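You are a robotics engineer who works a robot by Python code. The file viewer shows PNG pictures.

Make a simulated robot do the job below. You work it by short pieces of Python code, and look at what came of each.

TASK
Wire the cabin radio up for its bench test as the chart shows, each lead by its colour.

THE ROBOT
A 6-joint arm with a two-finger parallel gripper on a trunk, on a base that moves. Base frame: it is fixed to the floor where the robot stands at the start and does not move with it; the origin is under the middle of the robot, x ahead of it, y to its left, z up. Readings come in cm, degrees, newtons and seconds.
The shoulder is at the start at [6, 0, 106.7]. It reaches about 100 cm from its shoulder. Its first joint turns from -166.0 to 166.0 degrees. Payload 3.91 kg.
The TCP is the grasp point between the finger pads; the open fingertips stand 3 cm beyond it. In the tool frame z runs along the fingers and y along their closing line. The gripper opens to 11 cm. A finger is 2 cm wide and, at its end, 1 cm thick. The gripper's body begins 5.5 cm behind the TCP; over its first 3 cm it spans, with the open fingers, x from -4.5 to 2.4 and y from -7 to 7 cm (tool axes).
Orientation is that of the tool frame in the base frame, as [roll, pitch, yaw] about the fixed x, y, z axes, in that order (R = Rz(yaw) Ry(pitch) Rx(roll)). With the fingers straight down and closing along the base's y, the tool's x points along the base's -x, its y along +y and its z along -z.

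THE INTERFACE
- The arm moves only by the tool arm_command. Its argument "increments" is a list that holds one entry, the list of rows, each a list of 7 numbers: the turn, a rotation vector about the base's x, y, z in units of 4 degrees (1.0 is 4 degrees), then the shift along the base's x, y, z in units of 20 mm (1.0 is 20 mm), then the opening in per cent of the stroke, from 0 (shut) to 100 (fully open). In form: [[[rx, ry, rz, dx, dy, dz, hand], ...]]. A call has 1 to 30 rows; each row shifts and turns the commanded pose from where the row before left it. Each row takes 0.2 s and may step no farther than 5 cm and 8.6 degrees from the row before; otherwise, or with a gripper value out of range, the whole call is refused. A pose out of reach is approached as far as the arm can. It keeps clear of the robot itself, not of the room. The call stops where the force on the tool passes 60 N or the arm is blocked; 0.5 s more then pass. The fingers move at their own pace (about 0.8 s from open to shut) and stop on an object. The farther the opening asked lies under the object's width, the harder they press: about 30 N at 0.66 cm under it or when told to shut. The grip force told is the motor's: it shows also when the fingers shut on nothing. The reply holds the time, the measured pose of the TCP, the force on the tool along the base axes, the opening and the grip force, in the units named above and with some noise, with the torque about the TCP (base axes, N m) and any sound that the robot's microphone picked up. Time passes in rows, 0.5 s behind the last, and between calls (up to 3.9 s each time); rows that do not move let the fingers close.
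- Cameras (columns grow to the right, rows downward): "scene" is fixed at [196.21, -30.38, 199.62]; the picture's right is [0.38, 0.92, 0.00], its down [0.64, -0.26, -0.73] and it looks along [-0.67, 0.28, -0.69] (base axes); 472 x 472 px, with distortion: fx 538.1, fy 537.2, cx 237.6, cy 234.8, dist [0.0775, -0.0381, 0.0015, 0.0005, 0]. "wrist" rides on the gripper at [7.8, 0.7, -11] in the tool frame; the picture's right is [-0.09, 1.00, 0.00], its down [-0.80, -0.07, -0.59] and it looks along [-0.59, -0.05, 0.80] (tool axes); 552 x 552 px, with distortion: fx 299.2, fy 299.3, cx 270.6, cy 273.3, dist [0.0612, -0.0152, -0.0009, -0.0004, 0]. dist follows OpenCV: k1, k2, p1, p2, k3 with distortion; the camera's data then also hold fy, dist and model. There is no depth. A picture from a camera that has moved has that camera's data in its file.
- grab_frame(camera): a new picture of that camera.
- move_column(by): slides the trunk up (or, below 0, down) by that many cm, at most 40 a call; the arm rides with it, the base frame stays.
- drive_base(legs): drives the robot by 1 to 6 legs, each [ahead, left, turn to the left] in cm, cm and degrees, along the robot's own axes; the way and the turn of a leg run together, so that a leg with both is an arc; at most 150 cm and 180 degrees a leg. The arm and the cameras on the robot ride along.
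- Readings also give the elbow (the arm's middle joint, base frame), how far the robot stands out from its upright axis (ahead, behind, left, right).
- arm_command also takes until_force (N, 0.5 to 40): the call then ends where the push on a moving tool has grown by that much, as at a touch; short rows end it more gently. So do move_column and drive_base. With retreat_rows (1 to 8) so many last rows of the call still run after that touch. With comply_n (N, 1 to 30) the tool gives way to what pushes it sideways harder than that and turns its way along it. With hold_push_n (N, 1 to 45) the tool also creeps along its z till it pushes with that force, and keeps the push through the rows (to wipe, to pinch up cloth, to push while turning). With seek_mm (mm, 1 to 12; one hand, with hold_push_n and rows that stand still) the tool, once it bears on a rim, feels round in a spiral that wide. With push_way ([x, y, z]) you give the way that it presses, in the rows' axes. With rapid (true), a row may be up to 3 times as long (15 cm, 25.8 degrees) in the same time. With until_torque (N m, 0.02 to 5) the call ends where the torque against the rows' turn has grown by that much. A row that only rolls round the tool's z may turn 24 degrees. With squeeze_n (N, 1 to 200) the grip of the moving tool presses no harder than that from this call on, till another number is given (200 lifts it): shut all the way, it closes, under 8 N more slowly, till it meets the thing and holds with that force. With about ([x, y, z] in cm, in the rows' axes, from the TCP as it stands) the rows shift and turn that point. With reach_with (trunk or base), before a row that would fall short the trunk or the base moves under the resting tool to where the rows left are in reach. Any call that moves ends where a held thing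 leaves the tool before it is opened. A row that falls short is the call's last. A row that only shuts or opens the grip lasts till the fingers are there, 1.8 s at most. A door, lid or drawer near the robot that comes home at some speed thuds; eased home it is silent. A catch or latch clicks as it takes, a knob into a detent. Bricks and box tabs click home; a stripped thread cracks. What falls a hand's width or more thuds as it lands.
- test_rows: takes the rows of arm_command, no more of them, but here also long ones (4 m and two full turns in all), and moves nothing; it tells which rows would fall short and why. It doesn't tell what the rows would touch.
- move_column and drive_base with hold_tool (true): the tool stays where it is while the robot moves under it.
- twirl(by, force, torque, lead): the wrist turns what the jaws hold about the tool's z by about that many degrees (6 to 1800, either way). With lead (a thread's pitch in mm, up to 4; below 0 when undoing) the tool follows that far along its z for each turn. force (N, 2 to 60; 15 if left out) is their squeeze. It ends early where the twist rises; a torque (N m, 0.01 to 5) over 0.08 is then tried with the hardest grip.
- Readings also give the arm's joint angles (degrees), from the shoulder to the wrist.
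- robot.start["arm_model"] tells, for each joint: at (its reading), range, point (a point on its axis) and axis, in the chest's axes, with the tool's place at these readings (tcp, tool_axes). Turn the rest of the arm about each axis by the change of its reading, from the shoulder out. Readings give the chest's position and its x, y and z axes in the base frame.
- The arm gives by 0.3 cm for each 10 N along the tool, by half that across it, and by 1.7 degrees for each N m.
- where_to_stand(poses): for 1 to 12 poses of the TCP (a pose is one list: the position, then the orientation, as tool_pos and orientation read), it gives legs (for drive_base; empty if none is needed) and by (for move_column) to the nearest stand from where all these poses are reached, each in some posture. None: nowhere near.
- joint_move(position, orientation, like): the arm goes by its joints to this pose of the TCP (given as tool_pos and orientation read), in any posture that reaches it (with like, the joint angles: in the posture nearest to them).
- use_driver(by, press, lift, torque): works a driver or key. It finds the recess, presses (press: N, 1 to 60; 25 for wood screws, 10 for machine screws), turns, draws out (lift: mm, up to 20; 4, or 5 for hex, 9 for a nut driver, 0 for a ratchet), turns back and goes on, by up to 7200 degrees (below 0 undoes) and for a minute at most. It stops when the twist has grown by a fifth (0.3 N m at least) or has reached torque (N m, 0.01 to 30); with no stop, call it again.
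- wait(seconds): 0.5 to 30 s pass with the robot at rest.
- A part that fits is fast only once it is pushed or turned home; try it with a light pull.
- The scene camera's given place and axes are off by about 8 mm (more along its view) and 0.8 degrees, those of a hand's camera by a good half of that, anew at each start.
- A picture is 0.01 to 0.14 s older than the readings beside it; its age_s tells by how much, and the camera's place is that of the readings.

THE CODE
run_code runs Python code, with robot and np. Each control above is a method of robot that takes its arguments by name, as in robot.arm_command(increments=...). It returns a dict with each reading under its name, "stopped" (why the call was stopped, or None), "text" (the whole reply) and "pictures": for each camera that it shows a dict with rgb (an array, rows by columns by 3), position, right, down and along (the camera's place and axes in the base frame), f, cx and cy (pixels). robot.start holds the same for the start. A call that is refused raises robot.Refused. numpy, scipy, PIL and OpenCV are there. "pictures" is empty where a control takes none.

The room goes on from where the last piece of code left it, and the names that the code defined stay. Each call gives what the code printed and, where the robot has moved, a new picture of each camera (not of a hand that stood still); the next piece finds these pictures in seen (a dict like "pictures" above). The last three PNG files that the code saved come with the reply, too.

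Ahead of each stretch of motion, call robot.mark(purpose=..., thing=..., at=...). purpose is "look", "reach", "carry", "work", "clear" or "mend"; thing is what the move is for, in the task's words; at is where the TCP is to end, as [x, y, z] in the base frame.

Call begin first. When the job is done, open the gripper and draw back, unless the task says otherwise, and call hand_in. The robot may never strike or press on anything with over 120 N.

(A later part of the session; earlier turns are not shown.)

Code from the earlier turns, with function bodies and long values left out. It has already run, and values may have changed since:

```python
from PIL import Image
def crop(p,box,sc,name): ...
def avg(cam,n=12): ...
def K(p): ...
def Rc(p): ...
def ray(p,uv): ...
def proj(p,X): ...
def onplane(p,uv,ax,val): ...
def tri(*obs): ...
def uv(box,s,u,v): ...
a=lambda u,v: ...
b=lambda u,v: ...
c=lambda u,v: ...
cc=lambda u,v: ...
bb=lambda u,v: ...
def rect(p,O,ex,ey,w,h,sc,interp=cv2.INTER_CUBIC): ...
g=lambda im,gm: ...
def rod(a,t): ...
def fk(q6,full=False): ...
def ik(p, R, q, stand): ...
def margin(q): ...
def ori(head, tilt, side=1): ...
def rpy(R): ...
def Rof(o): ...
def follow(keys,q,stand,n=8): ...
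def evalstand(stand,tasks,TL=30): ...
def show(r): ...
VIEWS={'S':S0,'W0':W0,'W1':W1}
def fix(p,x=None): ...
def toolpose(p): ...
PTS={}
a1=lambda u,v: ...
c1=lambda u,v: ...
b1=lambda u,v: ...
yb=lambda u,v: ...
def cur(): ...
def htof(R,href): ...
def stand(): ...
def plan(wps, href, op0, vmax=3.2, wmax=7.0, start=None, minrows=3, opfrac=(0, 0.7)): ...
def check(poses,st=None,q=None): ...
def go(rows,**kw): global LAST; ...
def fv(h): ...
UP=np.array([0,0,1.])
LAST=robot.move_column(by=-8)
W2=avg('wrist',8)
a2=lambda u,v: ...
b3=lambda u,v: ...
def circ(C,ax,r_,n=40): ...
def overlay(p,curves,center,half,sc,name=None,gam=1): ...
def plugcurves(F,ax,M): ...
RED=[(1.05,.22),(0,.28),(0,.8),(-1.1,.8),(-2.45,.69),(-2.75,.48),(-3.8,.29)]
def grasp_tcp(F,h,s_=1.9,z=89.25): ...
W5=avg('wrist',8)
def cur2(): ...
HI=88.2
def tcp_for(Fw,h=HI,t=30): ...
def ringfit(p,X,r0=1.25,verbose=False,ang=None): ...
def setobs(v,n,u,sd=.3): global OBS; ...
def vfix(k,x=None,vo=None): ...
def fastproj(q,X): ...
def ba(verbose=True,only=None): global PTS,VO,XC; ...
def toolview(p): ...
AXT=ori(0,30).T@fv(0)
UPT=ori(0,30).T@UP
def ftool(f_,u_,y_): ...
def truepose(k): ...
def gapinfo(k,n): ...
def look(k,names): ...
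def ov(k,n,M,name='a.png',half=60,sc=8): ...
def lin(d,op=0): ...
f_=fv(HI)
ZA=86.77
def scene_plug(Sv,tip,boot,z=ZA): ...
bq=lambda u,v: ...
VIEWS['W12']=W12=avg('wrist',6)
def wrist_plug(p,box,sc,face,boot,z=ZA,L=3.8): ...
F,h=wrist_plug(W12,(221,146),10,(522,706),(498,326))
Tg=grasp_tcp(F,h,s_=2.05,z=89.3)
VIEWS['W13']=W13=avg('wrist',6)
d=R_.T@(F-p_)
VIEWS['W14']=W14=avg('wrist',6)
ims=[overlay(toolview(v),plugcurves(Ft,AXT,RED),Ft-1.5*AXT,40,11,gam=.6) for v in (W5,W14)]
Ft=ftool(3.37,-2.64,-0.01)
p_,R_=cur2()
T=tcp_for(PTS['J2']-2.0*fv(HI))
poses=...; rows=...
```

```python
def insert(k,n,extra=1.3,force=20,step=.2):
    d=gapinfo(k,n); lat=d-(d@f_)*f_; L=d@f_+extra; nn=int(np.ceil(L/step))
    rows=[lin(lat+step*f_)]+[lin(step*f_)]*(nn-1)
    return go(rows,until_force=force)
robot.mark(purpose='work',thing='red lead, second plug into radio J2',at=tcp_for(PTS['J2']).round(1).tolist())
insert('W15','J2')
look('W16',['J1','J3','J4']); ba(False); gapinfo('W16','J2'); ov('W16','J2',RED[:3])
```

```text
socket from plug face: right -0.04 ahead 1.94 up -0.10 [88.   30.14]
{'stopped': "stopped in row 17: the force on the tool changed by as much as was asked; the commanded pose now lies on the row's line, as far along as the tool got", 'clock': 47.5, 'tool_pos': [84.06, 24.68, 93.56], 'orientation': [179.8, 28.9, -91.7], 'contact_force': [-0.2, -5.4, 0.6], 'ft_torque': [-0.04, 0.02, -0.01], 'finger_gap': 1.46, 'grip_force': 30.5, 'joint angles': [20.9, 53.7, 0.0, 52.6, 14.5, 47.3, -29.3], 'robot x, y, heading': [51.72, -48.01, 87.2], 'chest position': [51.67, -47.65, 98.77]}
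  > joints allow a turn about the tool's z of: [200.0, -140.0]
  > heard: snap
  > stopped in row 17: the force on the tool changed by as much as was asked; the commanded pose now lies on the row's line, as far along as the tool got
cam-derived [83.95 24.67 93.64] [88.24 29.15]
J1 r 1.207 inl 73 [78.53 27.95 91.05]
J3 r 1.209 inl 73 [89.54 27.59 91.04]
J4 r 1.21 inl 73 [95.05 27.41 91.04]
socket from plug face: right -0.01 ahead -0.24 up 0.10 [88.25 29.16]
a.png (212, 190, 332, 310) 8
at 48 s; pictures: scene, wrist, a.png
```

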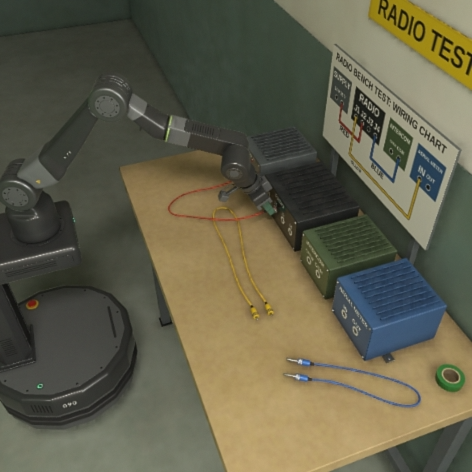

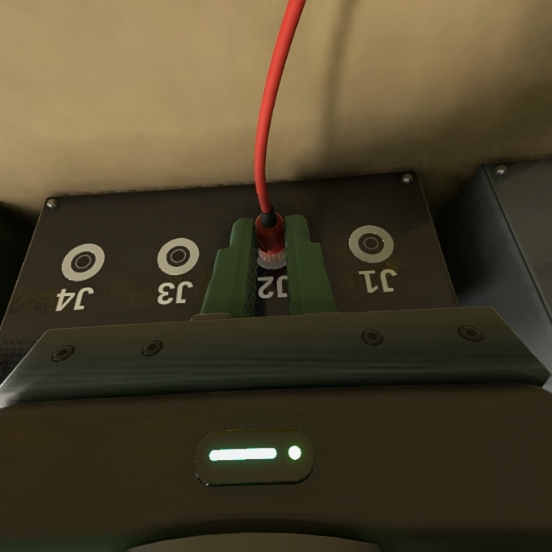

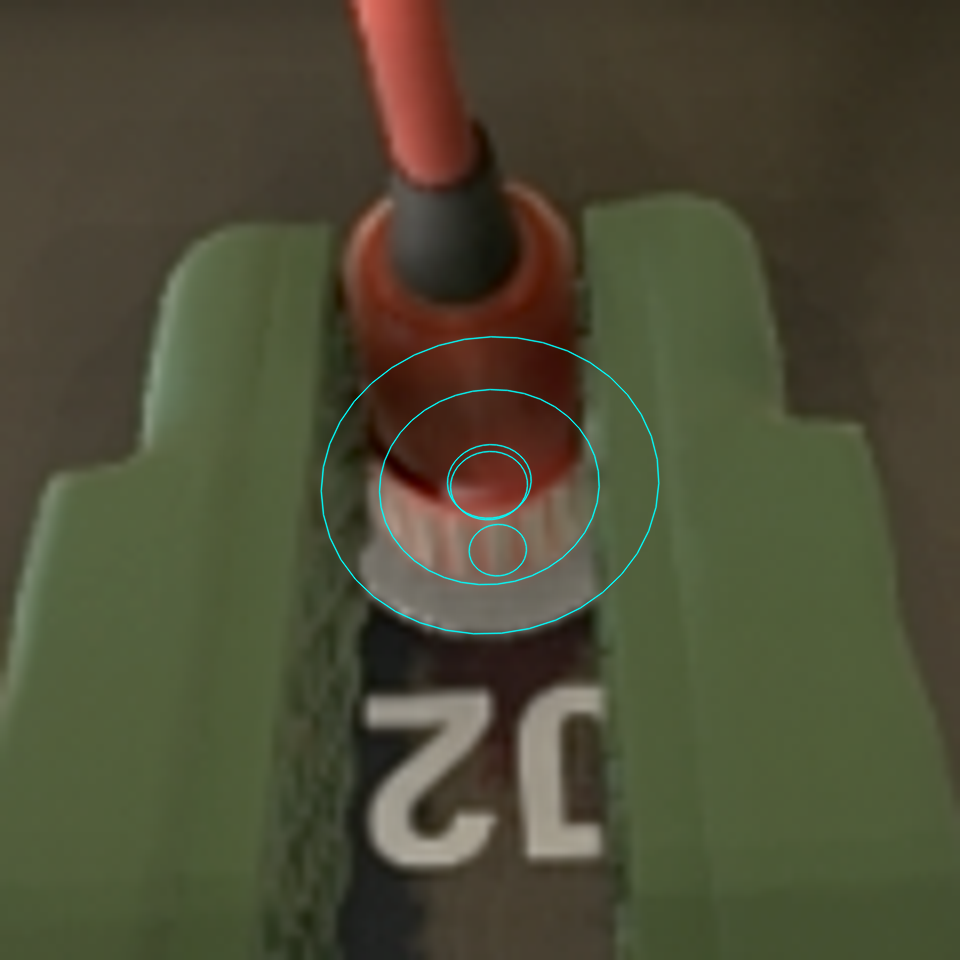

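```python
robot.mark(purpose='work',thing='red lead, second plug: light pull',at=[84,24.4,93.6])
go([lin(-.1*f_)]*3+[lin([0,0,0])]*2)
S3=avg('scene',12)
crop(S3,(150,170,300,330),7,'a.png'); crop(S3,(240,292,285,327),22,'b.png')
for v,tp,bt in [('W1',c1(232,514),c1(542,503)),('W1',c1(110,276),c1(432,262))]: scene_plug(VIEWS[v],tp,bt,86.8)
crop(W2,(20,230,90,280),14,'c.png')
```

```text
{'stopped': None, 'clock': 48.6, 'tool_pos': [84.05, 24.64, 93.51], 'orientation': [-179.8, 29.8, -91.7], 'contact_force': [-1.4, -1.2, 0.6], 'ft_torque': [-0.02, 0.05, 0.02], 'finger_gap': 1.46, 'grip_force': 30.4, 'joint angles': [21.0, 53.4, 0.0, 53.5, 15.0, 46.0, -29.9], 'robot x, y, heading': [51.71, -48.03, 87.2], 'chest position': [51.66, -47.61, 98.77]}
  > mean force: [-1.0, -0.36, 0.55]
  > joints allow a turn about the tool's z of: [200.0, -140.0]
cam-derived [83.92 24.69 93.57] [88.32 29.99]
tip [117.81  10.79  86.8 ] boot [113.14  11.15  86.8 ] len 4.68 head -4.3
tip [117.43   6.82  86.8 ] boot [112.78   7.12  86.8 ] len 4.66 head -3.7
at 49 s; pictures: scene, wrist, a.png, b.png, c.png
```

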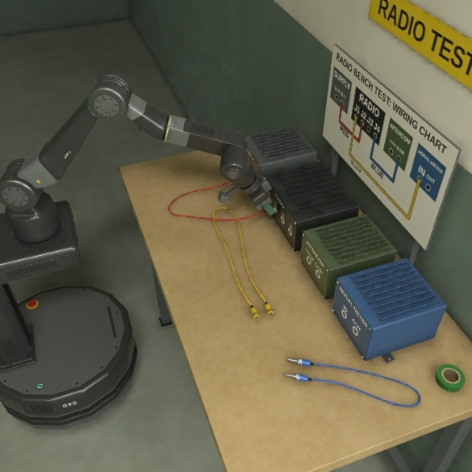

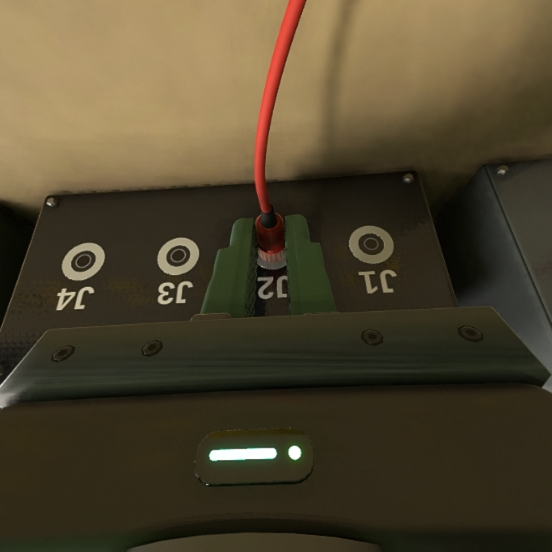

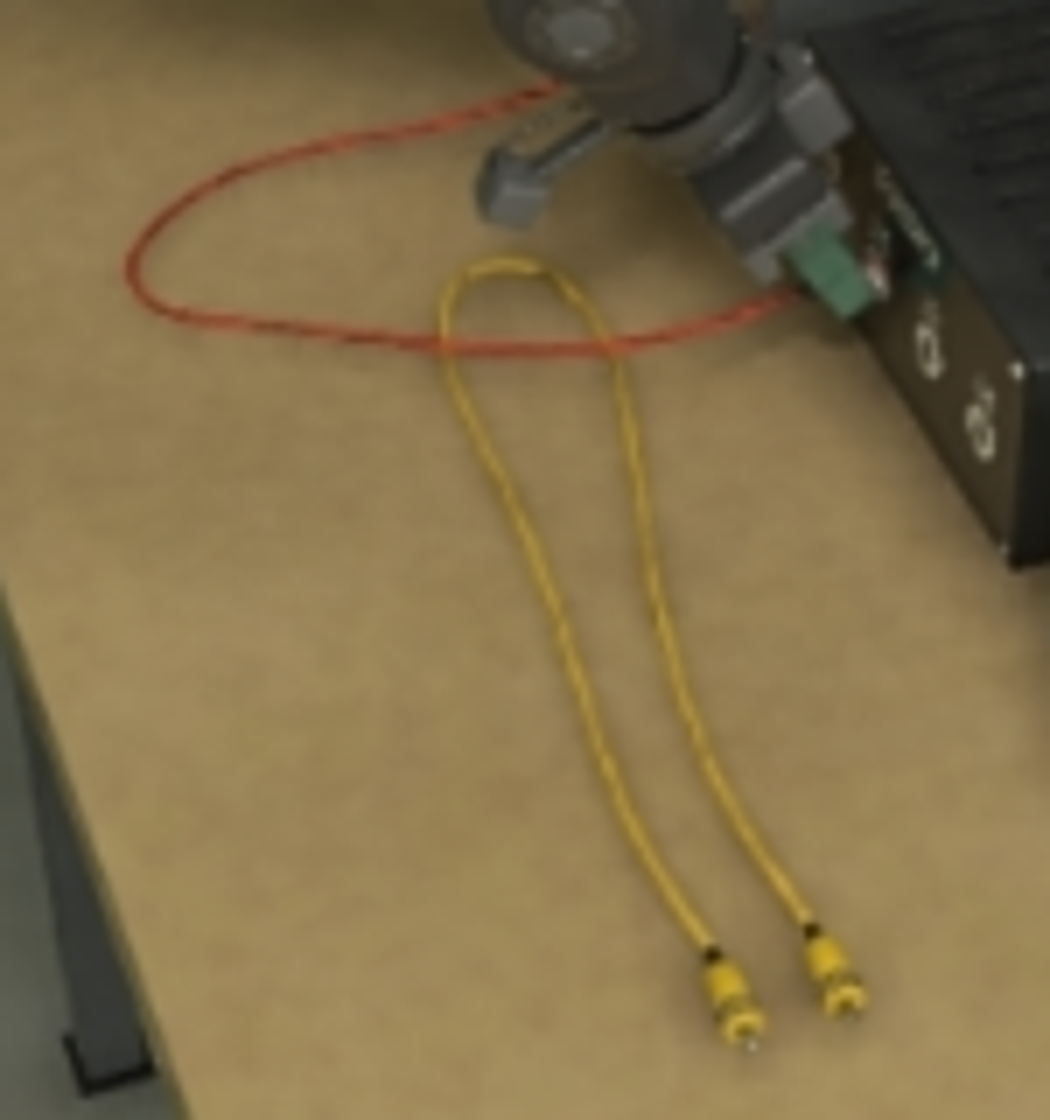

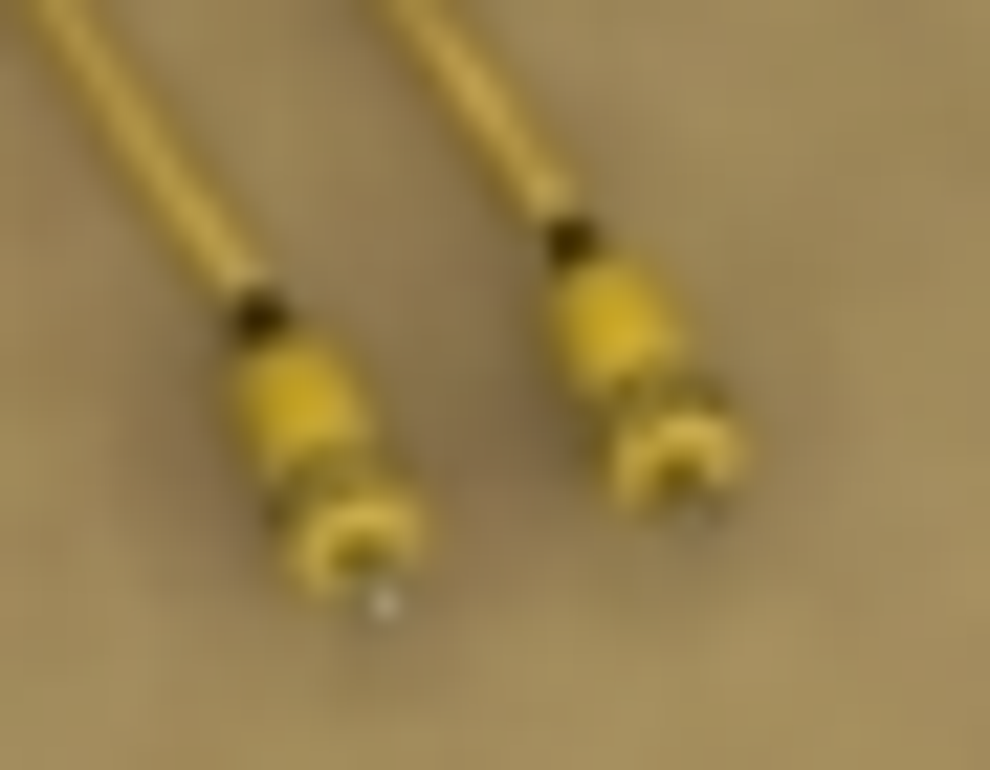

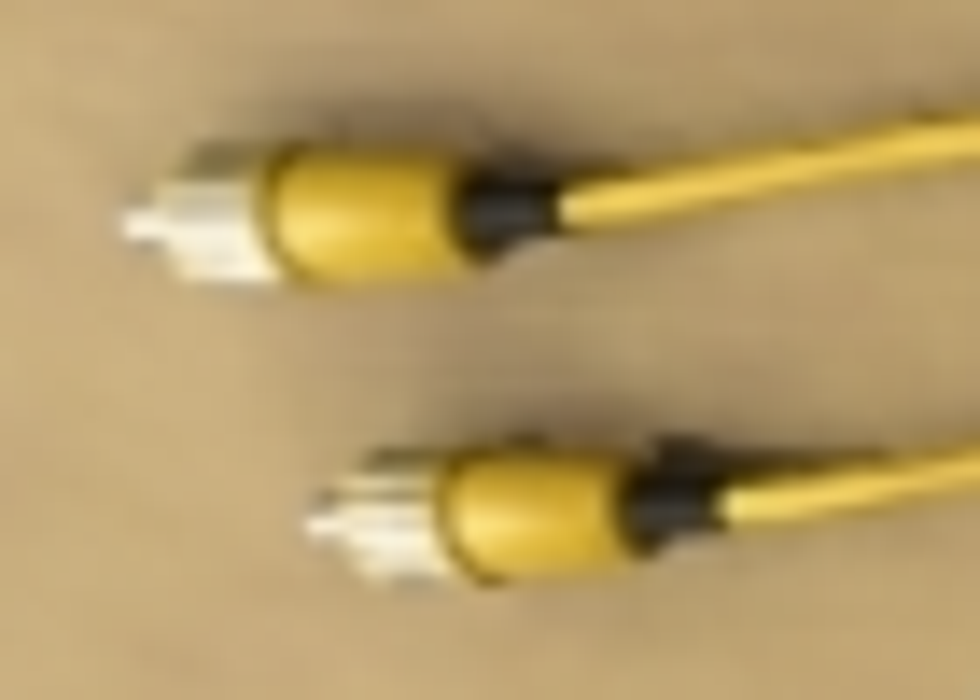

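```python
def release(thing):
    p_,R_=cur2(); T=p_-5*R_[:,2]
    robot.mark(purpose='clear',thing=thing,at=T.round(1).tolist())
    rows,poses=plan([(T,HI,30,29)],88,29,start=(p_,R_),vmax=2)
    return go([lin([0,0,0],29),lin([0,0,0],29)]+rows)
release('red lead, second plug')
VIEWS['W17']=W17=avg('wrist',6); crop(g(W17['rgb'],.7),(60,130,420,320),3.5,'b.png')
for n in ['J1','J3','J4']: setobs('W17',n,ringfit(W17,PTS[n],r0=1.2))
h=-4.; F=np.array([113.17,11.22,86.8])+3.8*fv(h); Tg=grasp_tcp(F,h,s_=2.05,z=89.3); pre=Tg-5*ori(h,30)[:,2]; print(Tg,pre)
rows,poses=plan([((92,15,99),58,30,29),((105,11.6,97.5),12,30,29),(pre,h,30,29)],88,29,start=cur2()); q=check(poses)
check([(Tg,ori(h,30))],q=q)
robot.mark(purpose='reach',thing='yellow lead, first plug',at=Tg.round(1).tolist())
print(robot.test_rows(increments=[rows])['text'])
go(rows)
VIEWS['W18']=W18=avg('wrist',6)
overlay(W18,plugcurves(F,fv(h),RED),F-1.5*fv(h),50,10,'a.png',.8);
```

```text
{'stopped': None, 'clock': 51.5, 'tool_pos': [83.98, 22.03, 97.89], 'orientation': [179.9, 29.8, -92.2], 'contact_force': [0.3, 0.5, 0.6], 'ft_torque': [-0.01, 0.0, 0.02], 'finger_gap': 3.24, 'grip_force': 0.1, 'joint angles': [21.8, 47.9, 0.0, 56.5, 14.6, 48.5, -29.5], 'robot x, y, heading': [51.71, -48.03, 87.2], 'chest position': [51.67, -47.63, 98.77]}
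  > joints allow a turn about the tool's z of: [200.0, -140.0]
cam-derived [83.89 22.11 97.89] [87.87 29.96]
[113.92  11.17  89.3 ] [111.42  11.34  93.63]
rows 15 end q [ 35.  67.  33. -27.  64.  65.] err 0.0 margin 31.5 minJ6 40.9 maxstep 8.9
rows 1 end q [ 37.  73.  29. -27.  62.  64.] err 0.0 margin 27.5 minJ6 62.3 maxstep 0
every row is in reach
{'stopped': None, 'clock': 55.0, 'tool_pos': [111.58, 11.55, 93.7], 'orientation': [-180.0, 30.1, 176.1], 'contact_force': [0.7, -0.2, -0.7], 'ft_torque': [0.0, 0.0, -0.02], 'finger_gap': 3.24, 'grip_force': 0.1, 'joint angles': [35.0, 66.9, 0.0, 33.5, -27.5, 64.2, 64.8], 'robot x, y, heading': [51.71, -48.03, 87.2], 'chest position': [51.91, -47.6, 98.81]}
  > joints allow a turn about the tool's z of: [100.0, -230.0]
cam-derived [111.45  11.62  93.57] [-3.71 30.13]
a.png (216, 149, 316, 249) 10
at 55 s; pictures: scene, wrist, b.png, a.png
```

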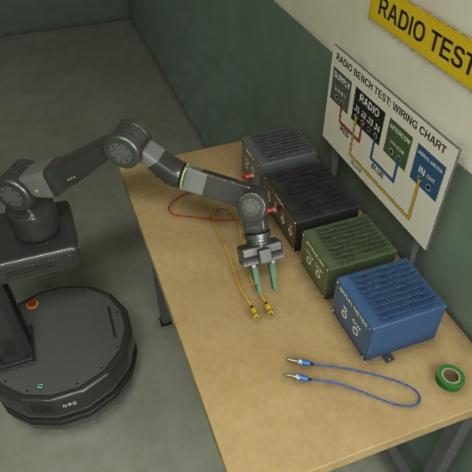

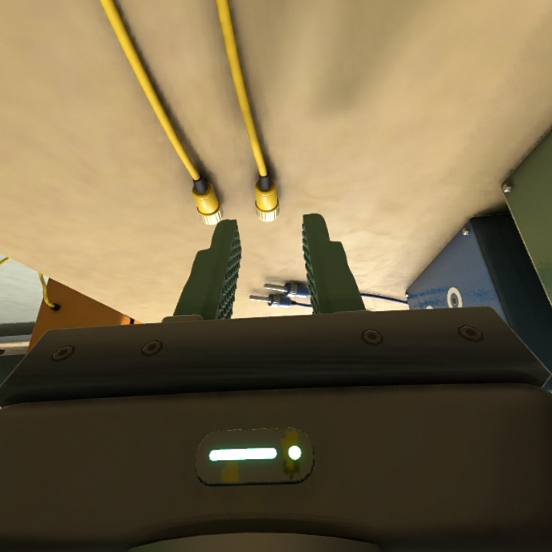

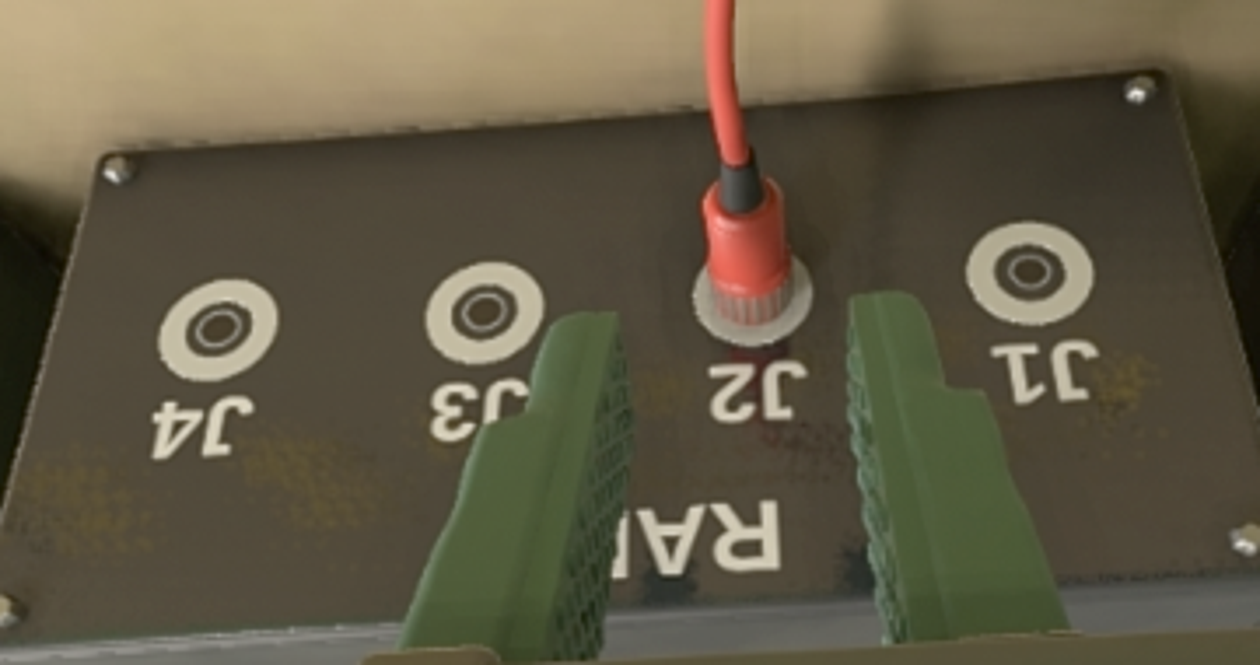

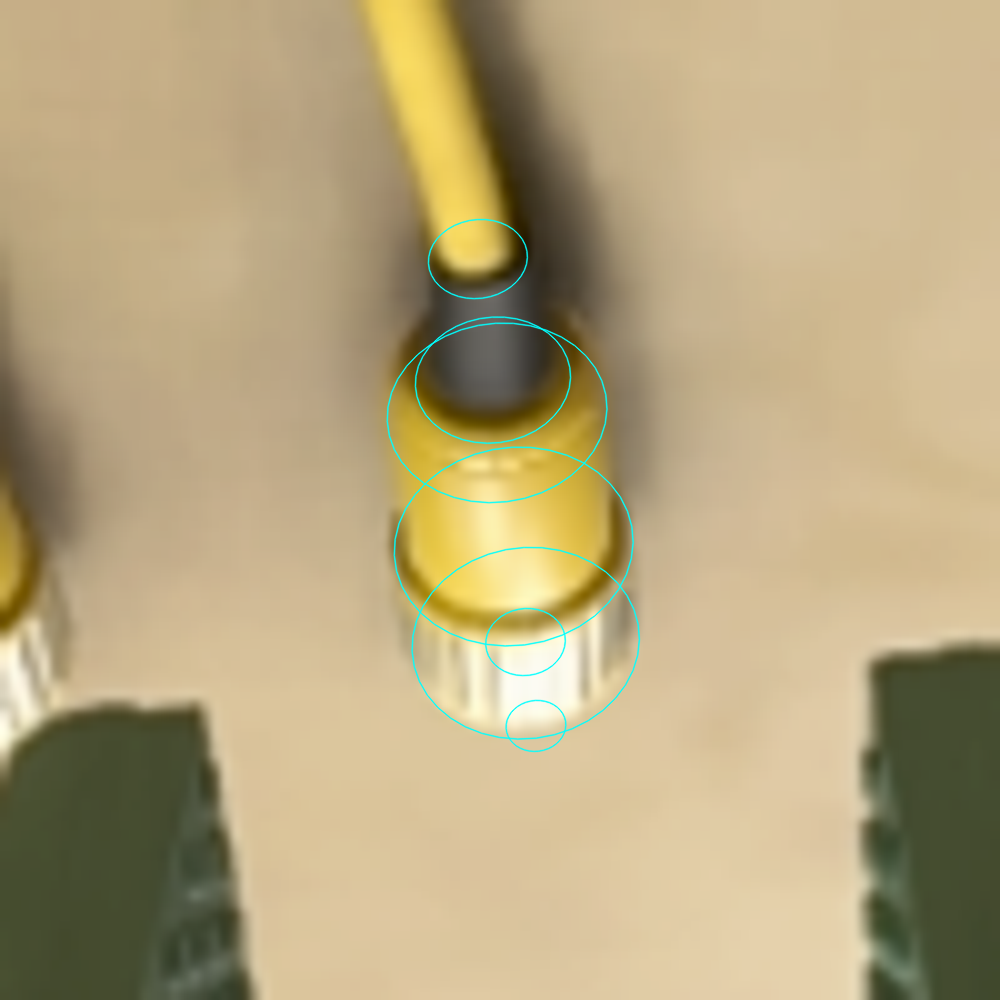

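```python
for u in [(45,300),(60,282),(130,320),(30,335),(5,260)]: print(u,onplane(fix(W18),u,2,0),onplane(fix(W18),u,2,50))
F,h=wrist_plug(W18,(216,149),10,(522,634),(476,243),z=86.8)
Tg=grasp_tcp(F,h,s_=2.05,z=89.33); print(Tg)
robot.mark(purpose='reach',thing='yellow lead, first plug',at=Tg.round(1).tolist())
rows,poses=plan([(Tg,h,30,29)],h,29,vmax=1.2,start=toolpose(W18)); check(poses)
go(rows,until_force=4)
VIEWS['W19']=W19=avg('wrist',6)
overlay(toolview(W19),plugcurves(ftool(3.05,-2.56,-0.01),AXT,RED),Ft-1.5*AXT,60,8,'b.png',.8);
p_,R_=toolpose(W19); d=R_.T@(F-p_); print(d@AXT,d@UPT,d[1])
```

```text
(45, 300) [ 339.82 -226.34    0.  ] [ 218.66 -105.63   50.  ]
(60, 282) [ 304.6  -182.73    0.  ] [201.2  -84.02  50.  ]
(130, 320) [ 423.52 -194.44    0.  ] [260.16 -89.82  50.  ]
(30, 335) [ 454.11 -346.86    0.  ] [ 275.32 -165.39   50.  ]
(5, 260) [ 263.04 -187.26    0.  ] [180.59 -86.26  50.  ]
face [116.86  10.94  86.8 ] boot [113.04  11.23  86.8 ] len 3.83 head -4.3
[113.81  11.17  89.33]
rows 6 end q [ 37.  72.  30. -28.  62.  65.] err 0.01 margin 28.5 minJ6 62.1 maxstep 1.1
{'stopped': None, 'clock': 57.4, 'tool_pos': [113.64, 10.93, 89.43], 'orientation': [179.9, 30.1, 175.8], 'contact_force': [-0.2, -0.6, 0.5], 'ft_torque': [0.0, 0.04, -0.01], 'finger_gap': 3.24, 'grip_force': 0.1, 'joint angles': [36.6, 71.4, 0.0, 31.1, -27.7, 61.9, 64.6], 'robot x, y, heading': [51.71, -48.03, 87.2], 'chest position': [51.91, -47.6, 98.81]}
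  > joints allow a turn about the tool's z of: [100.0, -230.0]
cam-derived [113.79  11.01  89.64] [-4.11 30.19]
b.png (210, 176, 330, 296) 8
3.0481975030089594 -2.847425290632132 0.15613052444252754
at 57 s; pictures: scene, wrist, b.png
```

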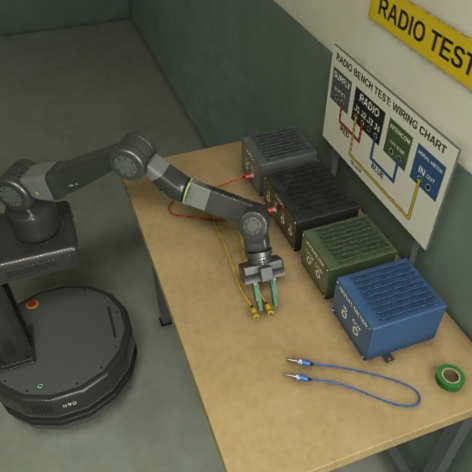

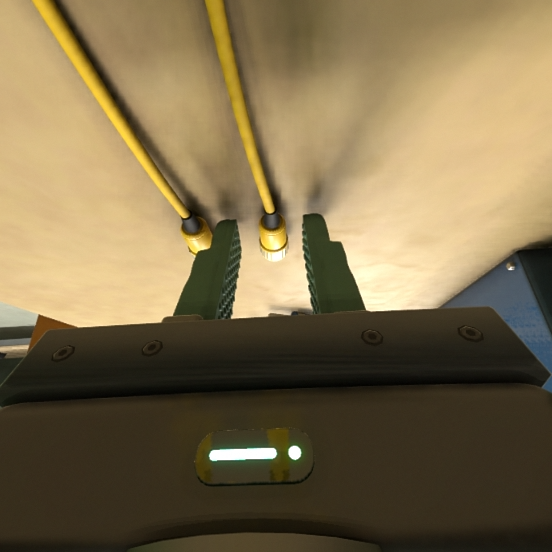

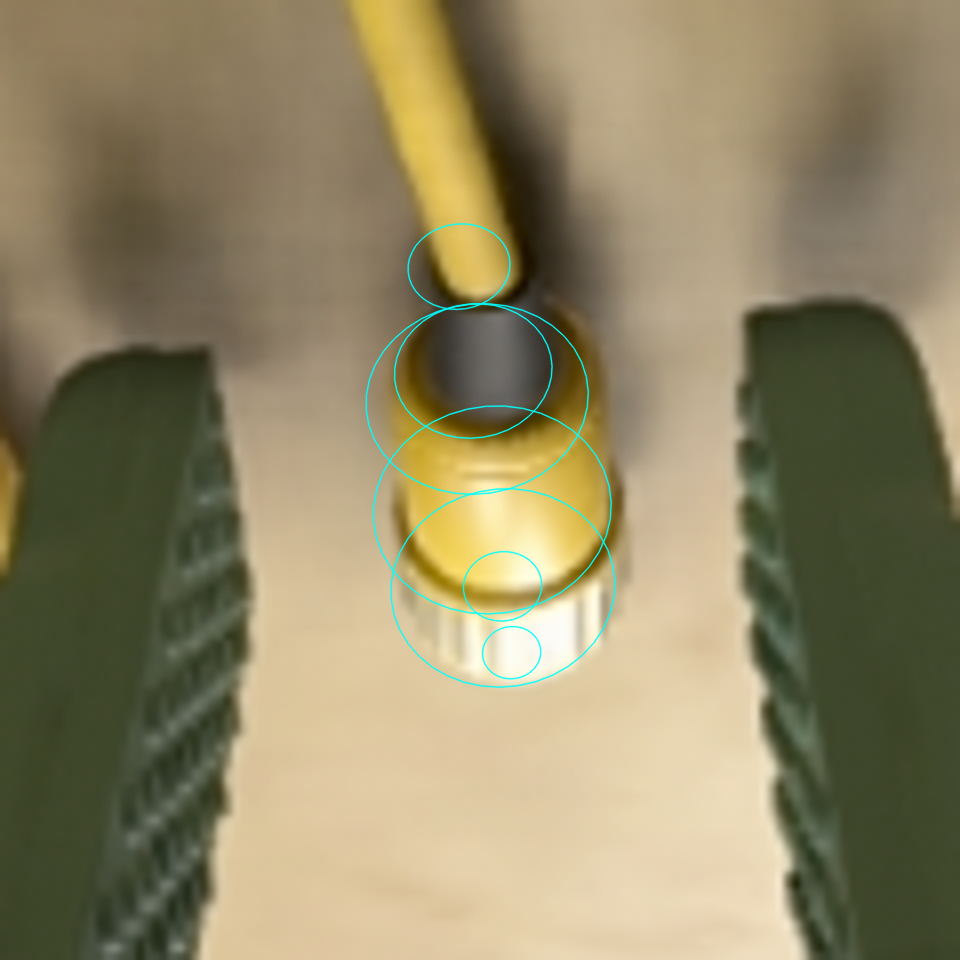

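```python
go([lin(0.08*R_[:,1]-.18*UP+.12*fv(h),24),lin([0,0,0]),lin([0,0,0])])
VIEWS['W20']=W20=avg('wrist',6)
Ft=ftool(3.13,-2.54,-0.01)
ims=[overlay(toolview(v),plugcurves(Ft,AXT,RED),Ft-1.5*AXT,40,11,gam=gm) for v,gm in ((W14,.6),(W20,.9))]
Image.fromarray(np.hstack(ims)).save('a.png')
p_,R_=cur2(); d=R_.T@(F-p_); print(d@AXT,d@UPT,d[1])
```

```text
{'stopped': None, 'clock': 58.3, 'tool_pos': [113.83, 11.08, 89.17], 'orientation': [-179.9, 30.0, 175.5], 'contact_force': [0.0, -0.3, 0.1], 'ft_torque': [0.02, 0.03, 0.02], 'finger_gap': 1.44, 'grip_force': 30.5, 'joint angles': [36.7, 71.9, 0.0, 30.4, -27.7, 62.4, 64.9], 'robot x, y, heading': [51.71, -48.03, 87.2], 'chest position': [51.92, -47.59, 98.81]}
  > mean force: [-0.02, -0.14, 0.27]
  > joints allow a turn about the tool's z of: [100.0, -230.0]
cam-derived [113.82  10.96  89.22] [-4.61 30.08]
3.0158737585335014 -2.3988743833047765 0.17023517179070385
at 58 s; pictures: scene, wrist, a.png
```

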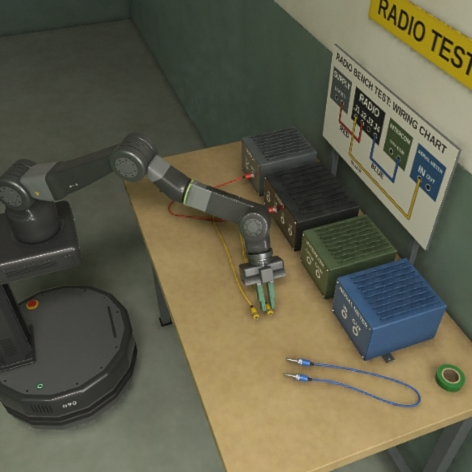

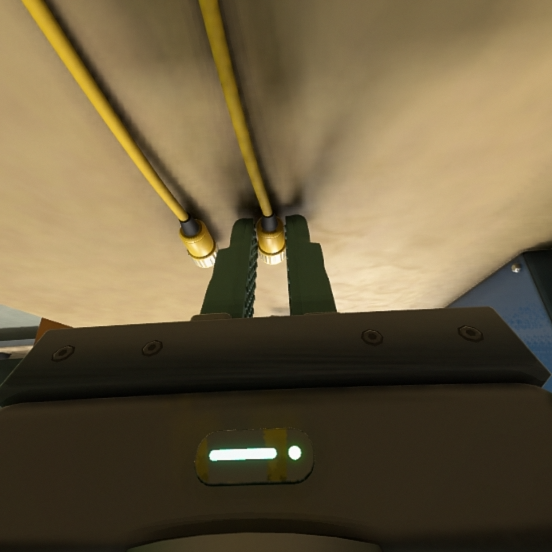

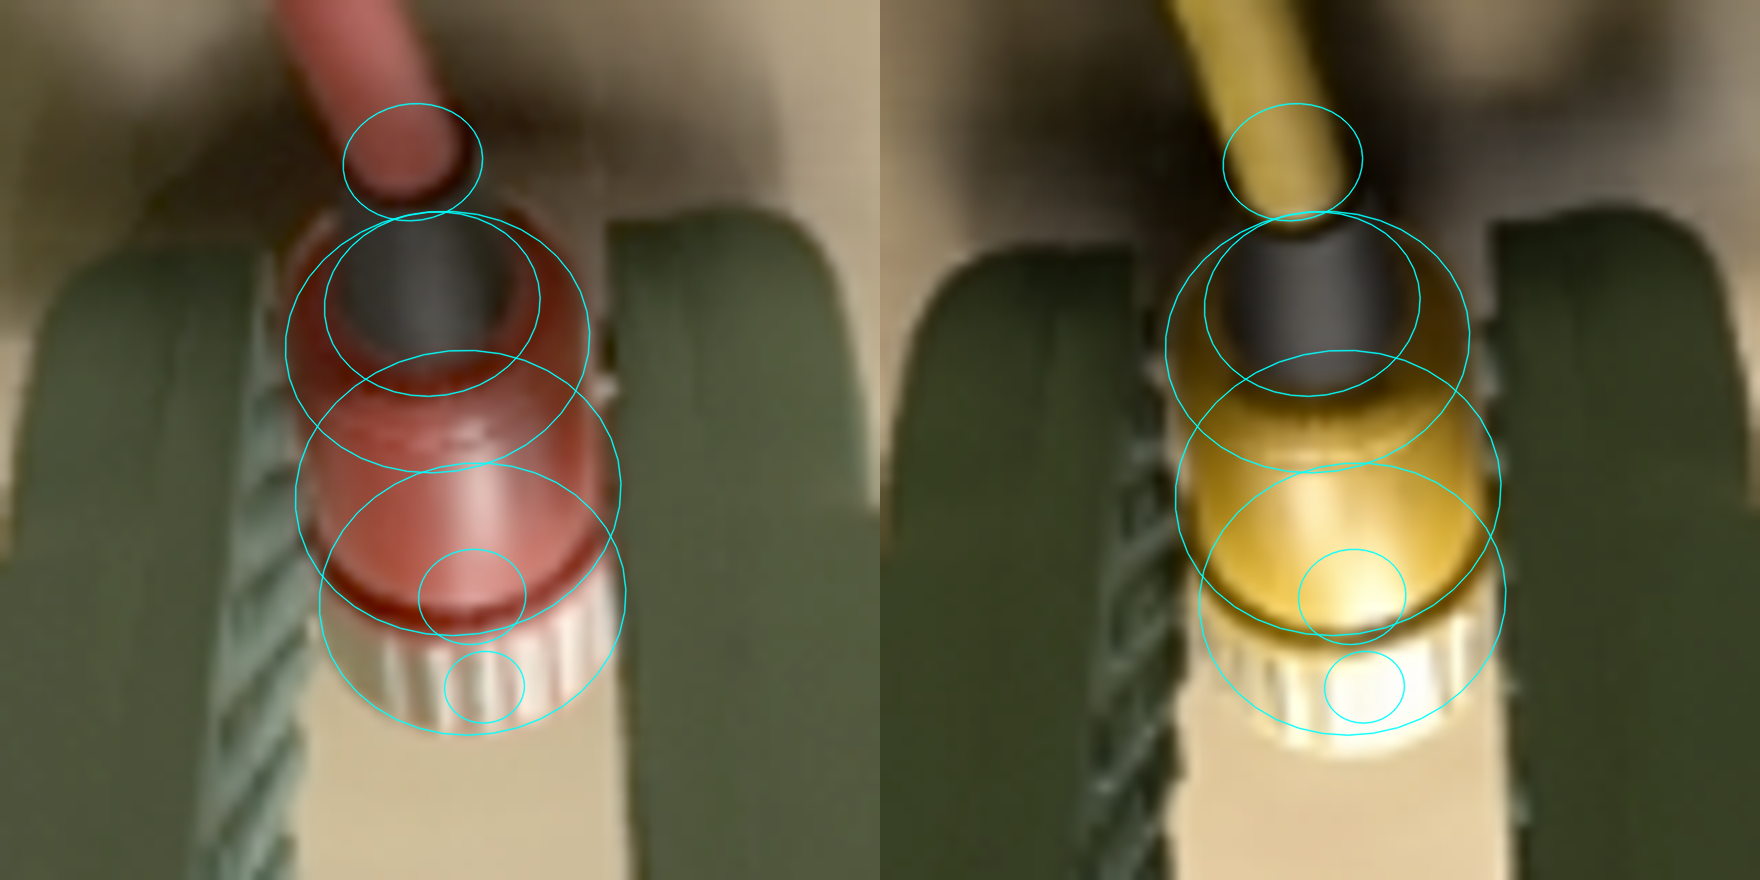

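```python
Ft=ftool(3.18,-2.44,-0.01); ba(False)
T=tcp_for(PTS['J1']-2.0*fv(HI)); print(T)
robot.mark(purpose='carry',thing='yellow lead, first plug to radio J1',at=tcp_for(PTS['J1']).round(1).tolist())
rows,poses=plan([(p_+[-1,.3,4],h+1,30,0),((98,14,96.5),15,30,0),((82,16,96.5),58,30,0),(T-2.5*fv(HI)+.3*UP,HI,30,0),(T,HI,30,0)],h,0,start=(p_,R_),vmax=2.8); check(poses)
go(rows)
look('W21',['s28','J3','J4'][1:]); 
setobs('W21','J1',ringfit(VIEWS['W21'],PTS['J1'],r0=1.2,verbose=True,ang=np.arange(50,131,4)),.6)
ba(only=['J1']); gapinfo('W21','J1'); ov('W21','J1',RED[:3])
```

```text
[78.38 22.77 93.52]
rows 21 end q [ 17.  49.  64.  14.  40. -26.] err 0.0 margin 28.5 minJ6 32.8 maxstep 11.7
{'stopped': None, 'clock': 63.0, 'tool_pos': [78.48, 22.63, 93.57], 'orientation': [-179.9, 30.0, -91.9], 'contact_force': [0.3, 0.2, 0.7], 'ft_torque': [0.01, -0.01, -0.02], 'finger_gap': 1.44, 'grip_force': 30.0, 'joint angles': [16.9, 48.2, 0.0, 63.8, 13.7, 40.0, -26.1], 'robot x, y, heading': [51.71, -48.03, 87.2], 'chest position': [51.82, -47.67, 98.74]}
  > joints allow a turn about the tool's z of: [200.0, -140.0]
cam-derived [78.5  22.62 93.62] [88.12 30.08]
J3 r 1.204 inl 73 [89.52 27.59 91.05]
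J4 r 1.202 inl 73 [95.   27.41 91.05]
r 1.187 inl 20 [78.57 27.94 91.08]
wrist [ 0.01  0.13  0.2   0.12  0.09 -0.7 ] sd [0.03 0.04 0.05 0.12 0.09 0.09] 
scene [-0.08  0.25 -0.19  0.03 -0.2   0.15]
J1 [78.56 27.95 91.08] sd [0.03 0.06 0.05] S[-0.   0.2] W1[-0.3 -0.2] W10[-0.  0.] W11[0.2 0. ] W15[0.1 0.2] W16[-0.1 -0. ] W17[0.  0.1] W21[ 0.3 -0.3] W6[ 0.1 -0.2] W7[-0.1 -0.2] W8[-0.3  0. ] W9[0.  0.2]
fingers [-0.2 -0.5  0.7  1.8 -0.4  0.1 -0.3  1.2  2.1 -0.3 -2.1 -0.5  2.  -0.1
 -2.2 -0.5]
{'W6': array([ 0.05,  0.02, -0.06, -0.02,  0.04, -0.02]), 'W7': array([-0.05, -0.04, -0.03, -0.01,  0.05, -0.01]), 'W8': array([-0.03, -0.13, -0.01, -0.02, -0.02, -0.01]), 'W9': array([ 0.03,  0.03,  0.04,  0.01, -0.05,  0.01])}
socket from plug face: right -0.13 ahead 2.17 up -0.13 [88.11 30.08]
a.png (212, 191, 332, 311) 8
at 63 s; pictures: scene, wrist, a.png
```

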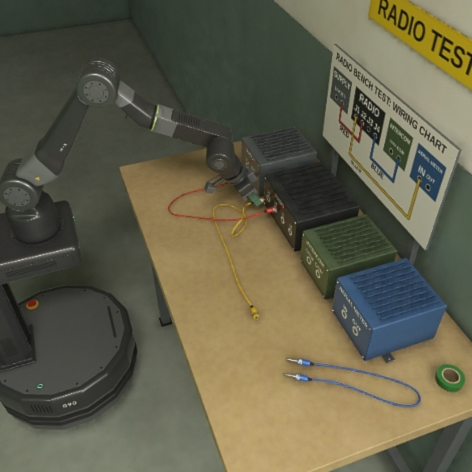

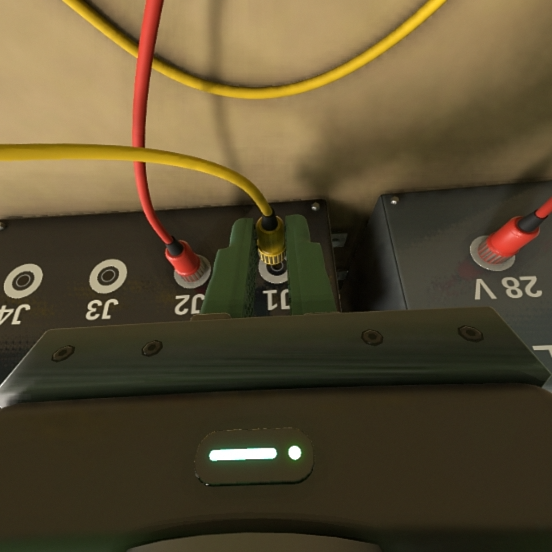

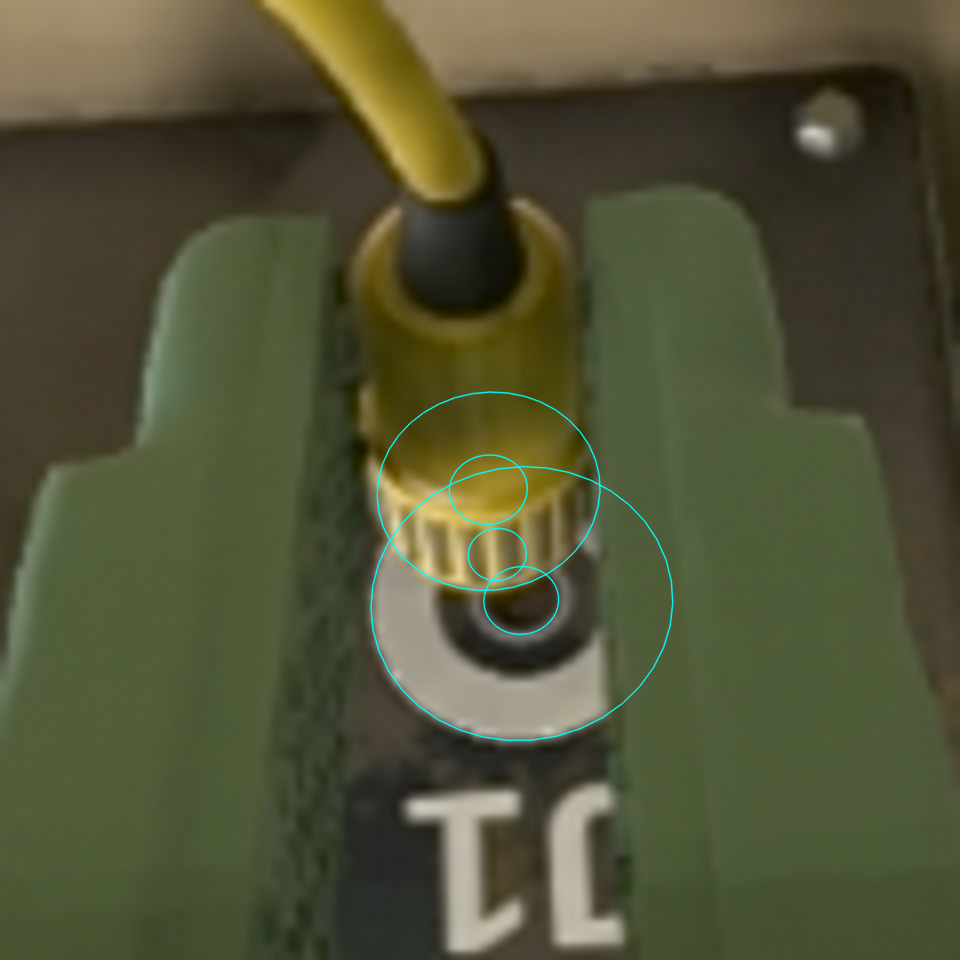

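```python
Ft=ftool(3.18,-2.43,-0.03)
robot.mark(purpose='work',thing='yellow lead, first plug into radio J1',at=tcp_for(PTS['J1']).round(1).tolist())
insert('W21','J1')
look('W22',['J3','J4']); ba(False); gapinfo('W22','J1'); ov('W22','J1',RED[:3])
```

```text
socket from plug face: right -0.15 ahead 2.17 up -0.14 [88.11 30.08]
{'stopped': "stopped in row 15: the force on the tool changed by as much as was asked; the commanded pose now lies on the row's line, as far along as the tool got", 'clock': 66.5, 'tool_pos': [78.52, 24.53, 93.65], 'orientation': [-179.8, 29.0, -92.0], 'contact_force': [1.3, -6.1, 2.0], 'ft_torque': [-0.11, -0.03, -0.03], 'finger_gap': 1.44, 'grip_force': 29.7, 'joint angles': [16.0, 50.6, 0.0, 59.3, 11.7, 42.6, -23.6], 'robot x, y, heading': [51.71, -48.01, 87.2], 'chest position': [51.82, -47.72, 98.74]}
  > joints allow a turn about the tool's z of: [190.0, -140.0]
  > heard: snap
  > stopped in row 15: the force on the tool changed by as much as was asked; the commanded pose now lies on the row's line, as far along as the tool got
cam-derived [78.37 24.52 93.65] [88.02 29.14]
J3 r 1.215 inl 73 [89.58 27.59 91.06]
J4 r 1.228 inl 33 [95.14 27.41 91.05]
socket from plug face: right 0.03 ahead 0.24 up -0.08 [88.08 29.14]
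a.png (212, 191, 332, 311) 8
at 67 s; pictures: scene, wrist, a.png
```

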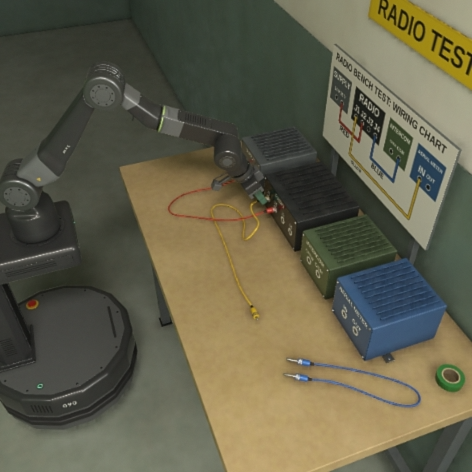

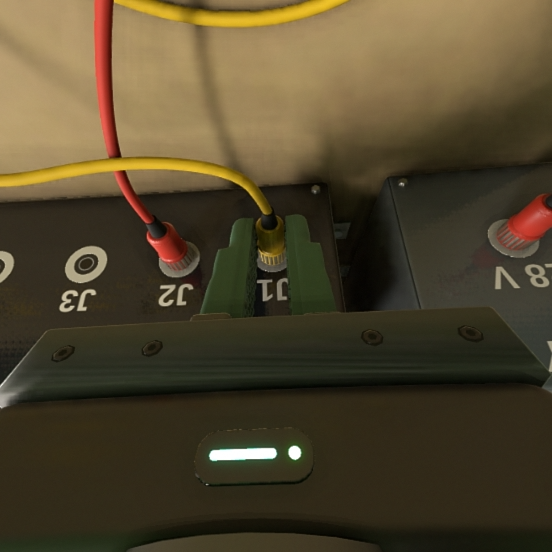

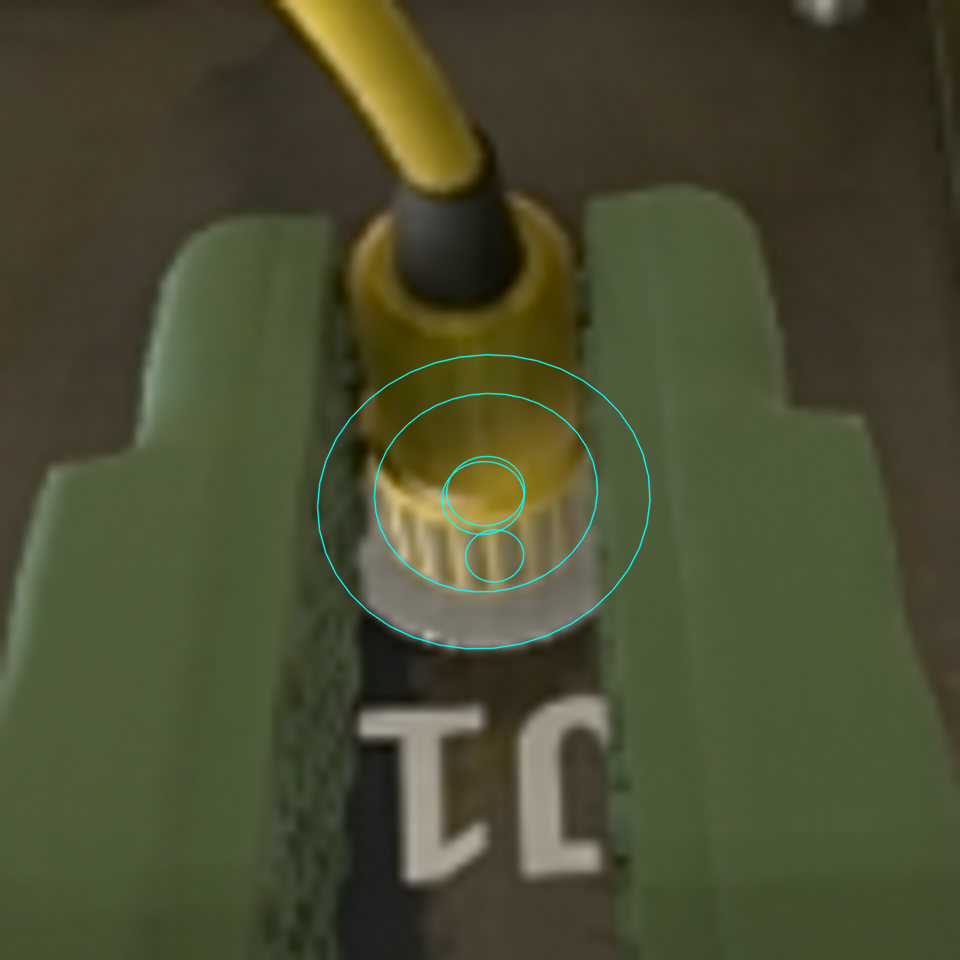

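```python
def pull(thing,d=.4):
    robot.mark(purpose='work',thing=thing+': light pull',at=(np.array(LAST['tool_pos'])-d*f_).round(1).tolist())
    p0=cur2()[0]; r=go([lin(-d/4*f_)]*4+[lin([0,0,0])]*3); mv=(cur2()[0]-p0)@f_; print('moved',mv.round(2)); return r,mv
r,mv=pull('yellow lead, first plug')
print({k:v for k,v in r.items() if 'mean' in k})
look('W23',['J3']); ba(False); gapinfo('W23','J1'); ov('W23','J1',RED[:3])
S4=avg('scene',12); crop(S4,(150,170,300,330),7,'b.png')
```

```text
{'stopped': None, 'clock': 68.0, 'tool_pos': [78.51, 24.47, 93.58], 'orientation': [-179.9, 30.3, -91.5], 'contact_force': [1.9, 5.4, -0.2], 'ft_torque': [0.07, -0.04, -0.07], 'finger_gap': 1.44, 'grip_force': 29.5, 'joint angles': [16.3, 50.1, 0.0, 60.4, 13.3, 41.0, -25.4], 'robot x, y, heading': [51.71, -48.02, 87.2], 'chest position': [51.84, -47.67, 98.66]}
  > mean force: [1.72, 4.96, -0.03]
  > joints allow a turn about the tool's z of: [190.0, -140.0]
cam-derived [78.4  24.42 93.55] [88.43 30.36]
moved -0.08
{'mean force': [1.72, 4.96, -0.03]}
J3 r 1.215 inl 73 [89.6  27.58 91.02]
socket from plug face: right 0.05 ahead 0.30 up -0.08 [88.45 30.37]
a.png (212, 191, 332, 311) 8
at 68 s; pictures: scene, wrist, a.png, b.png
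```

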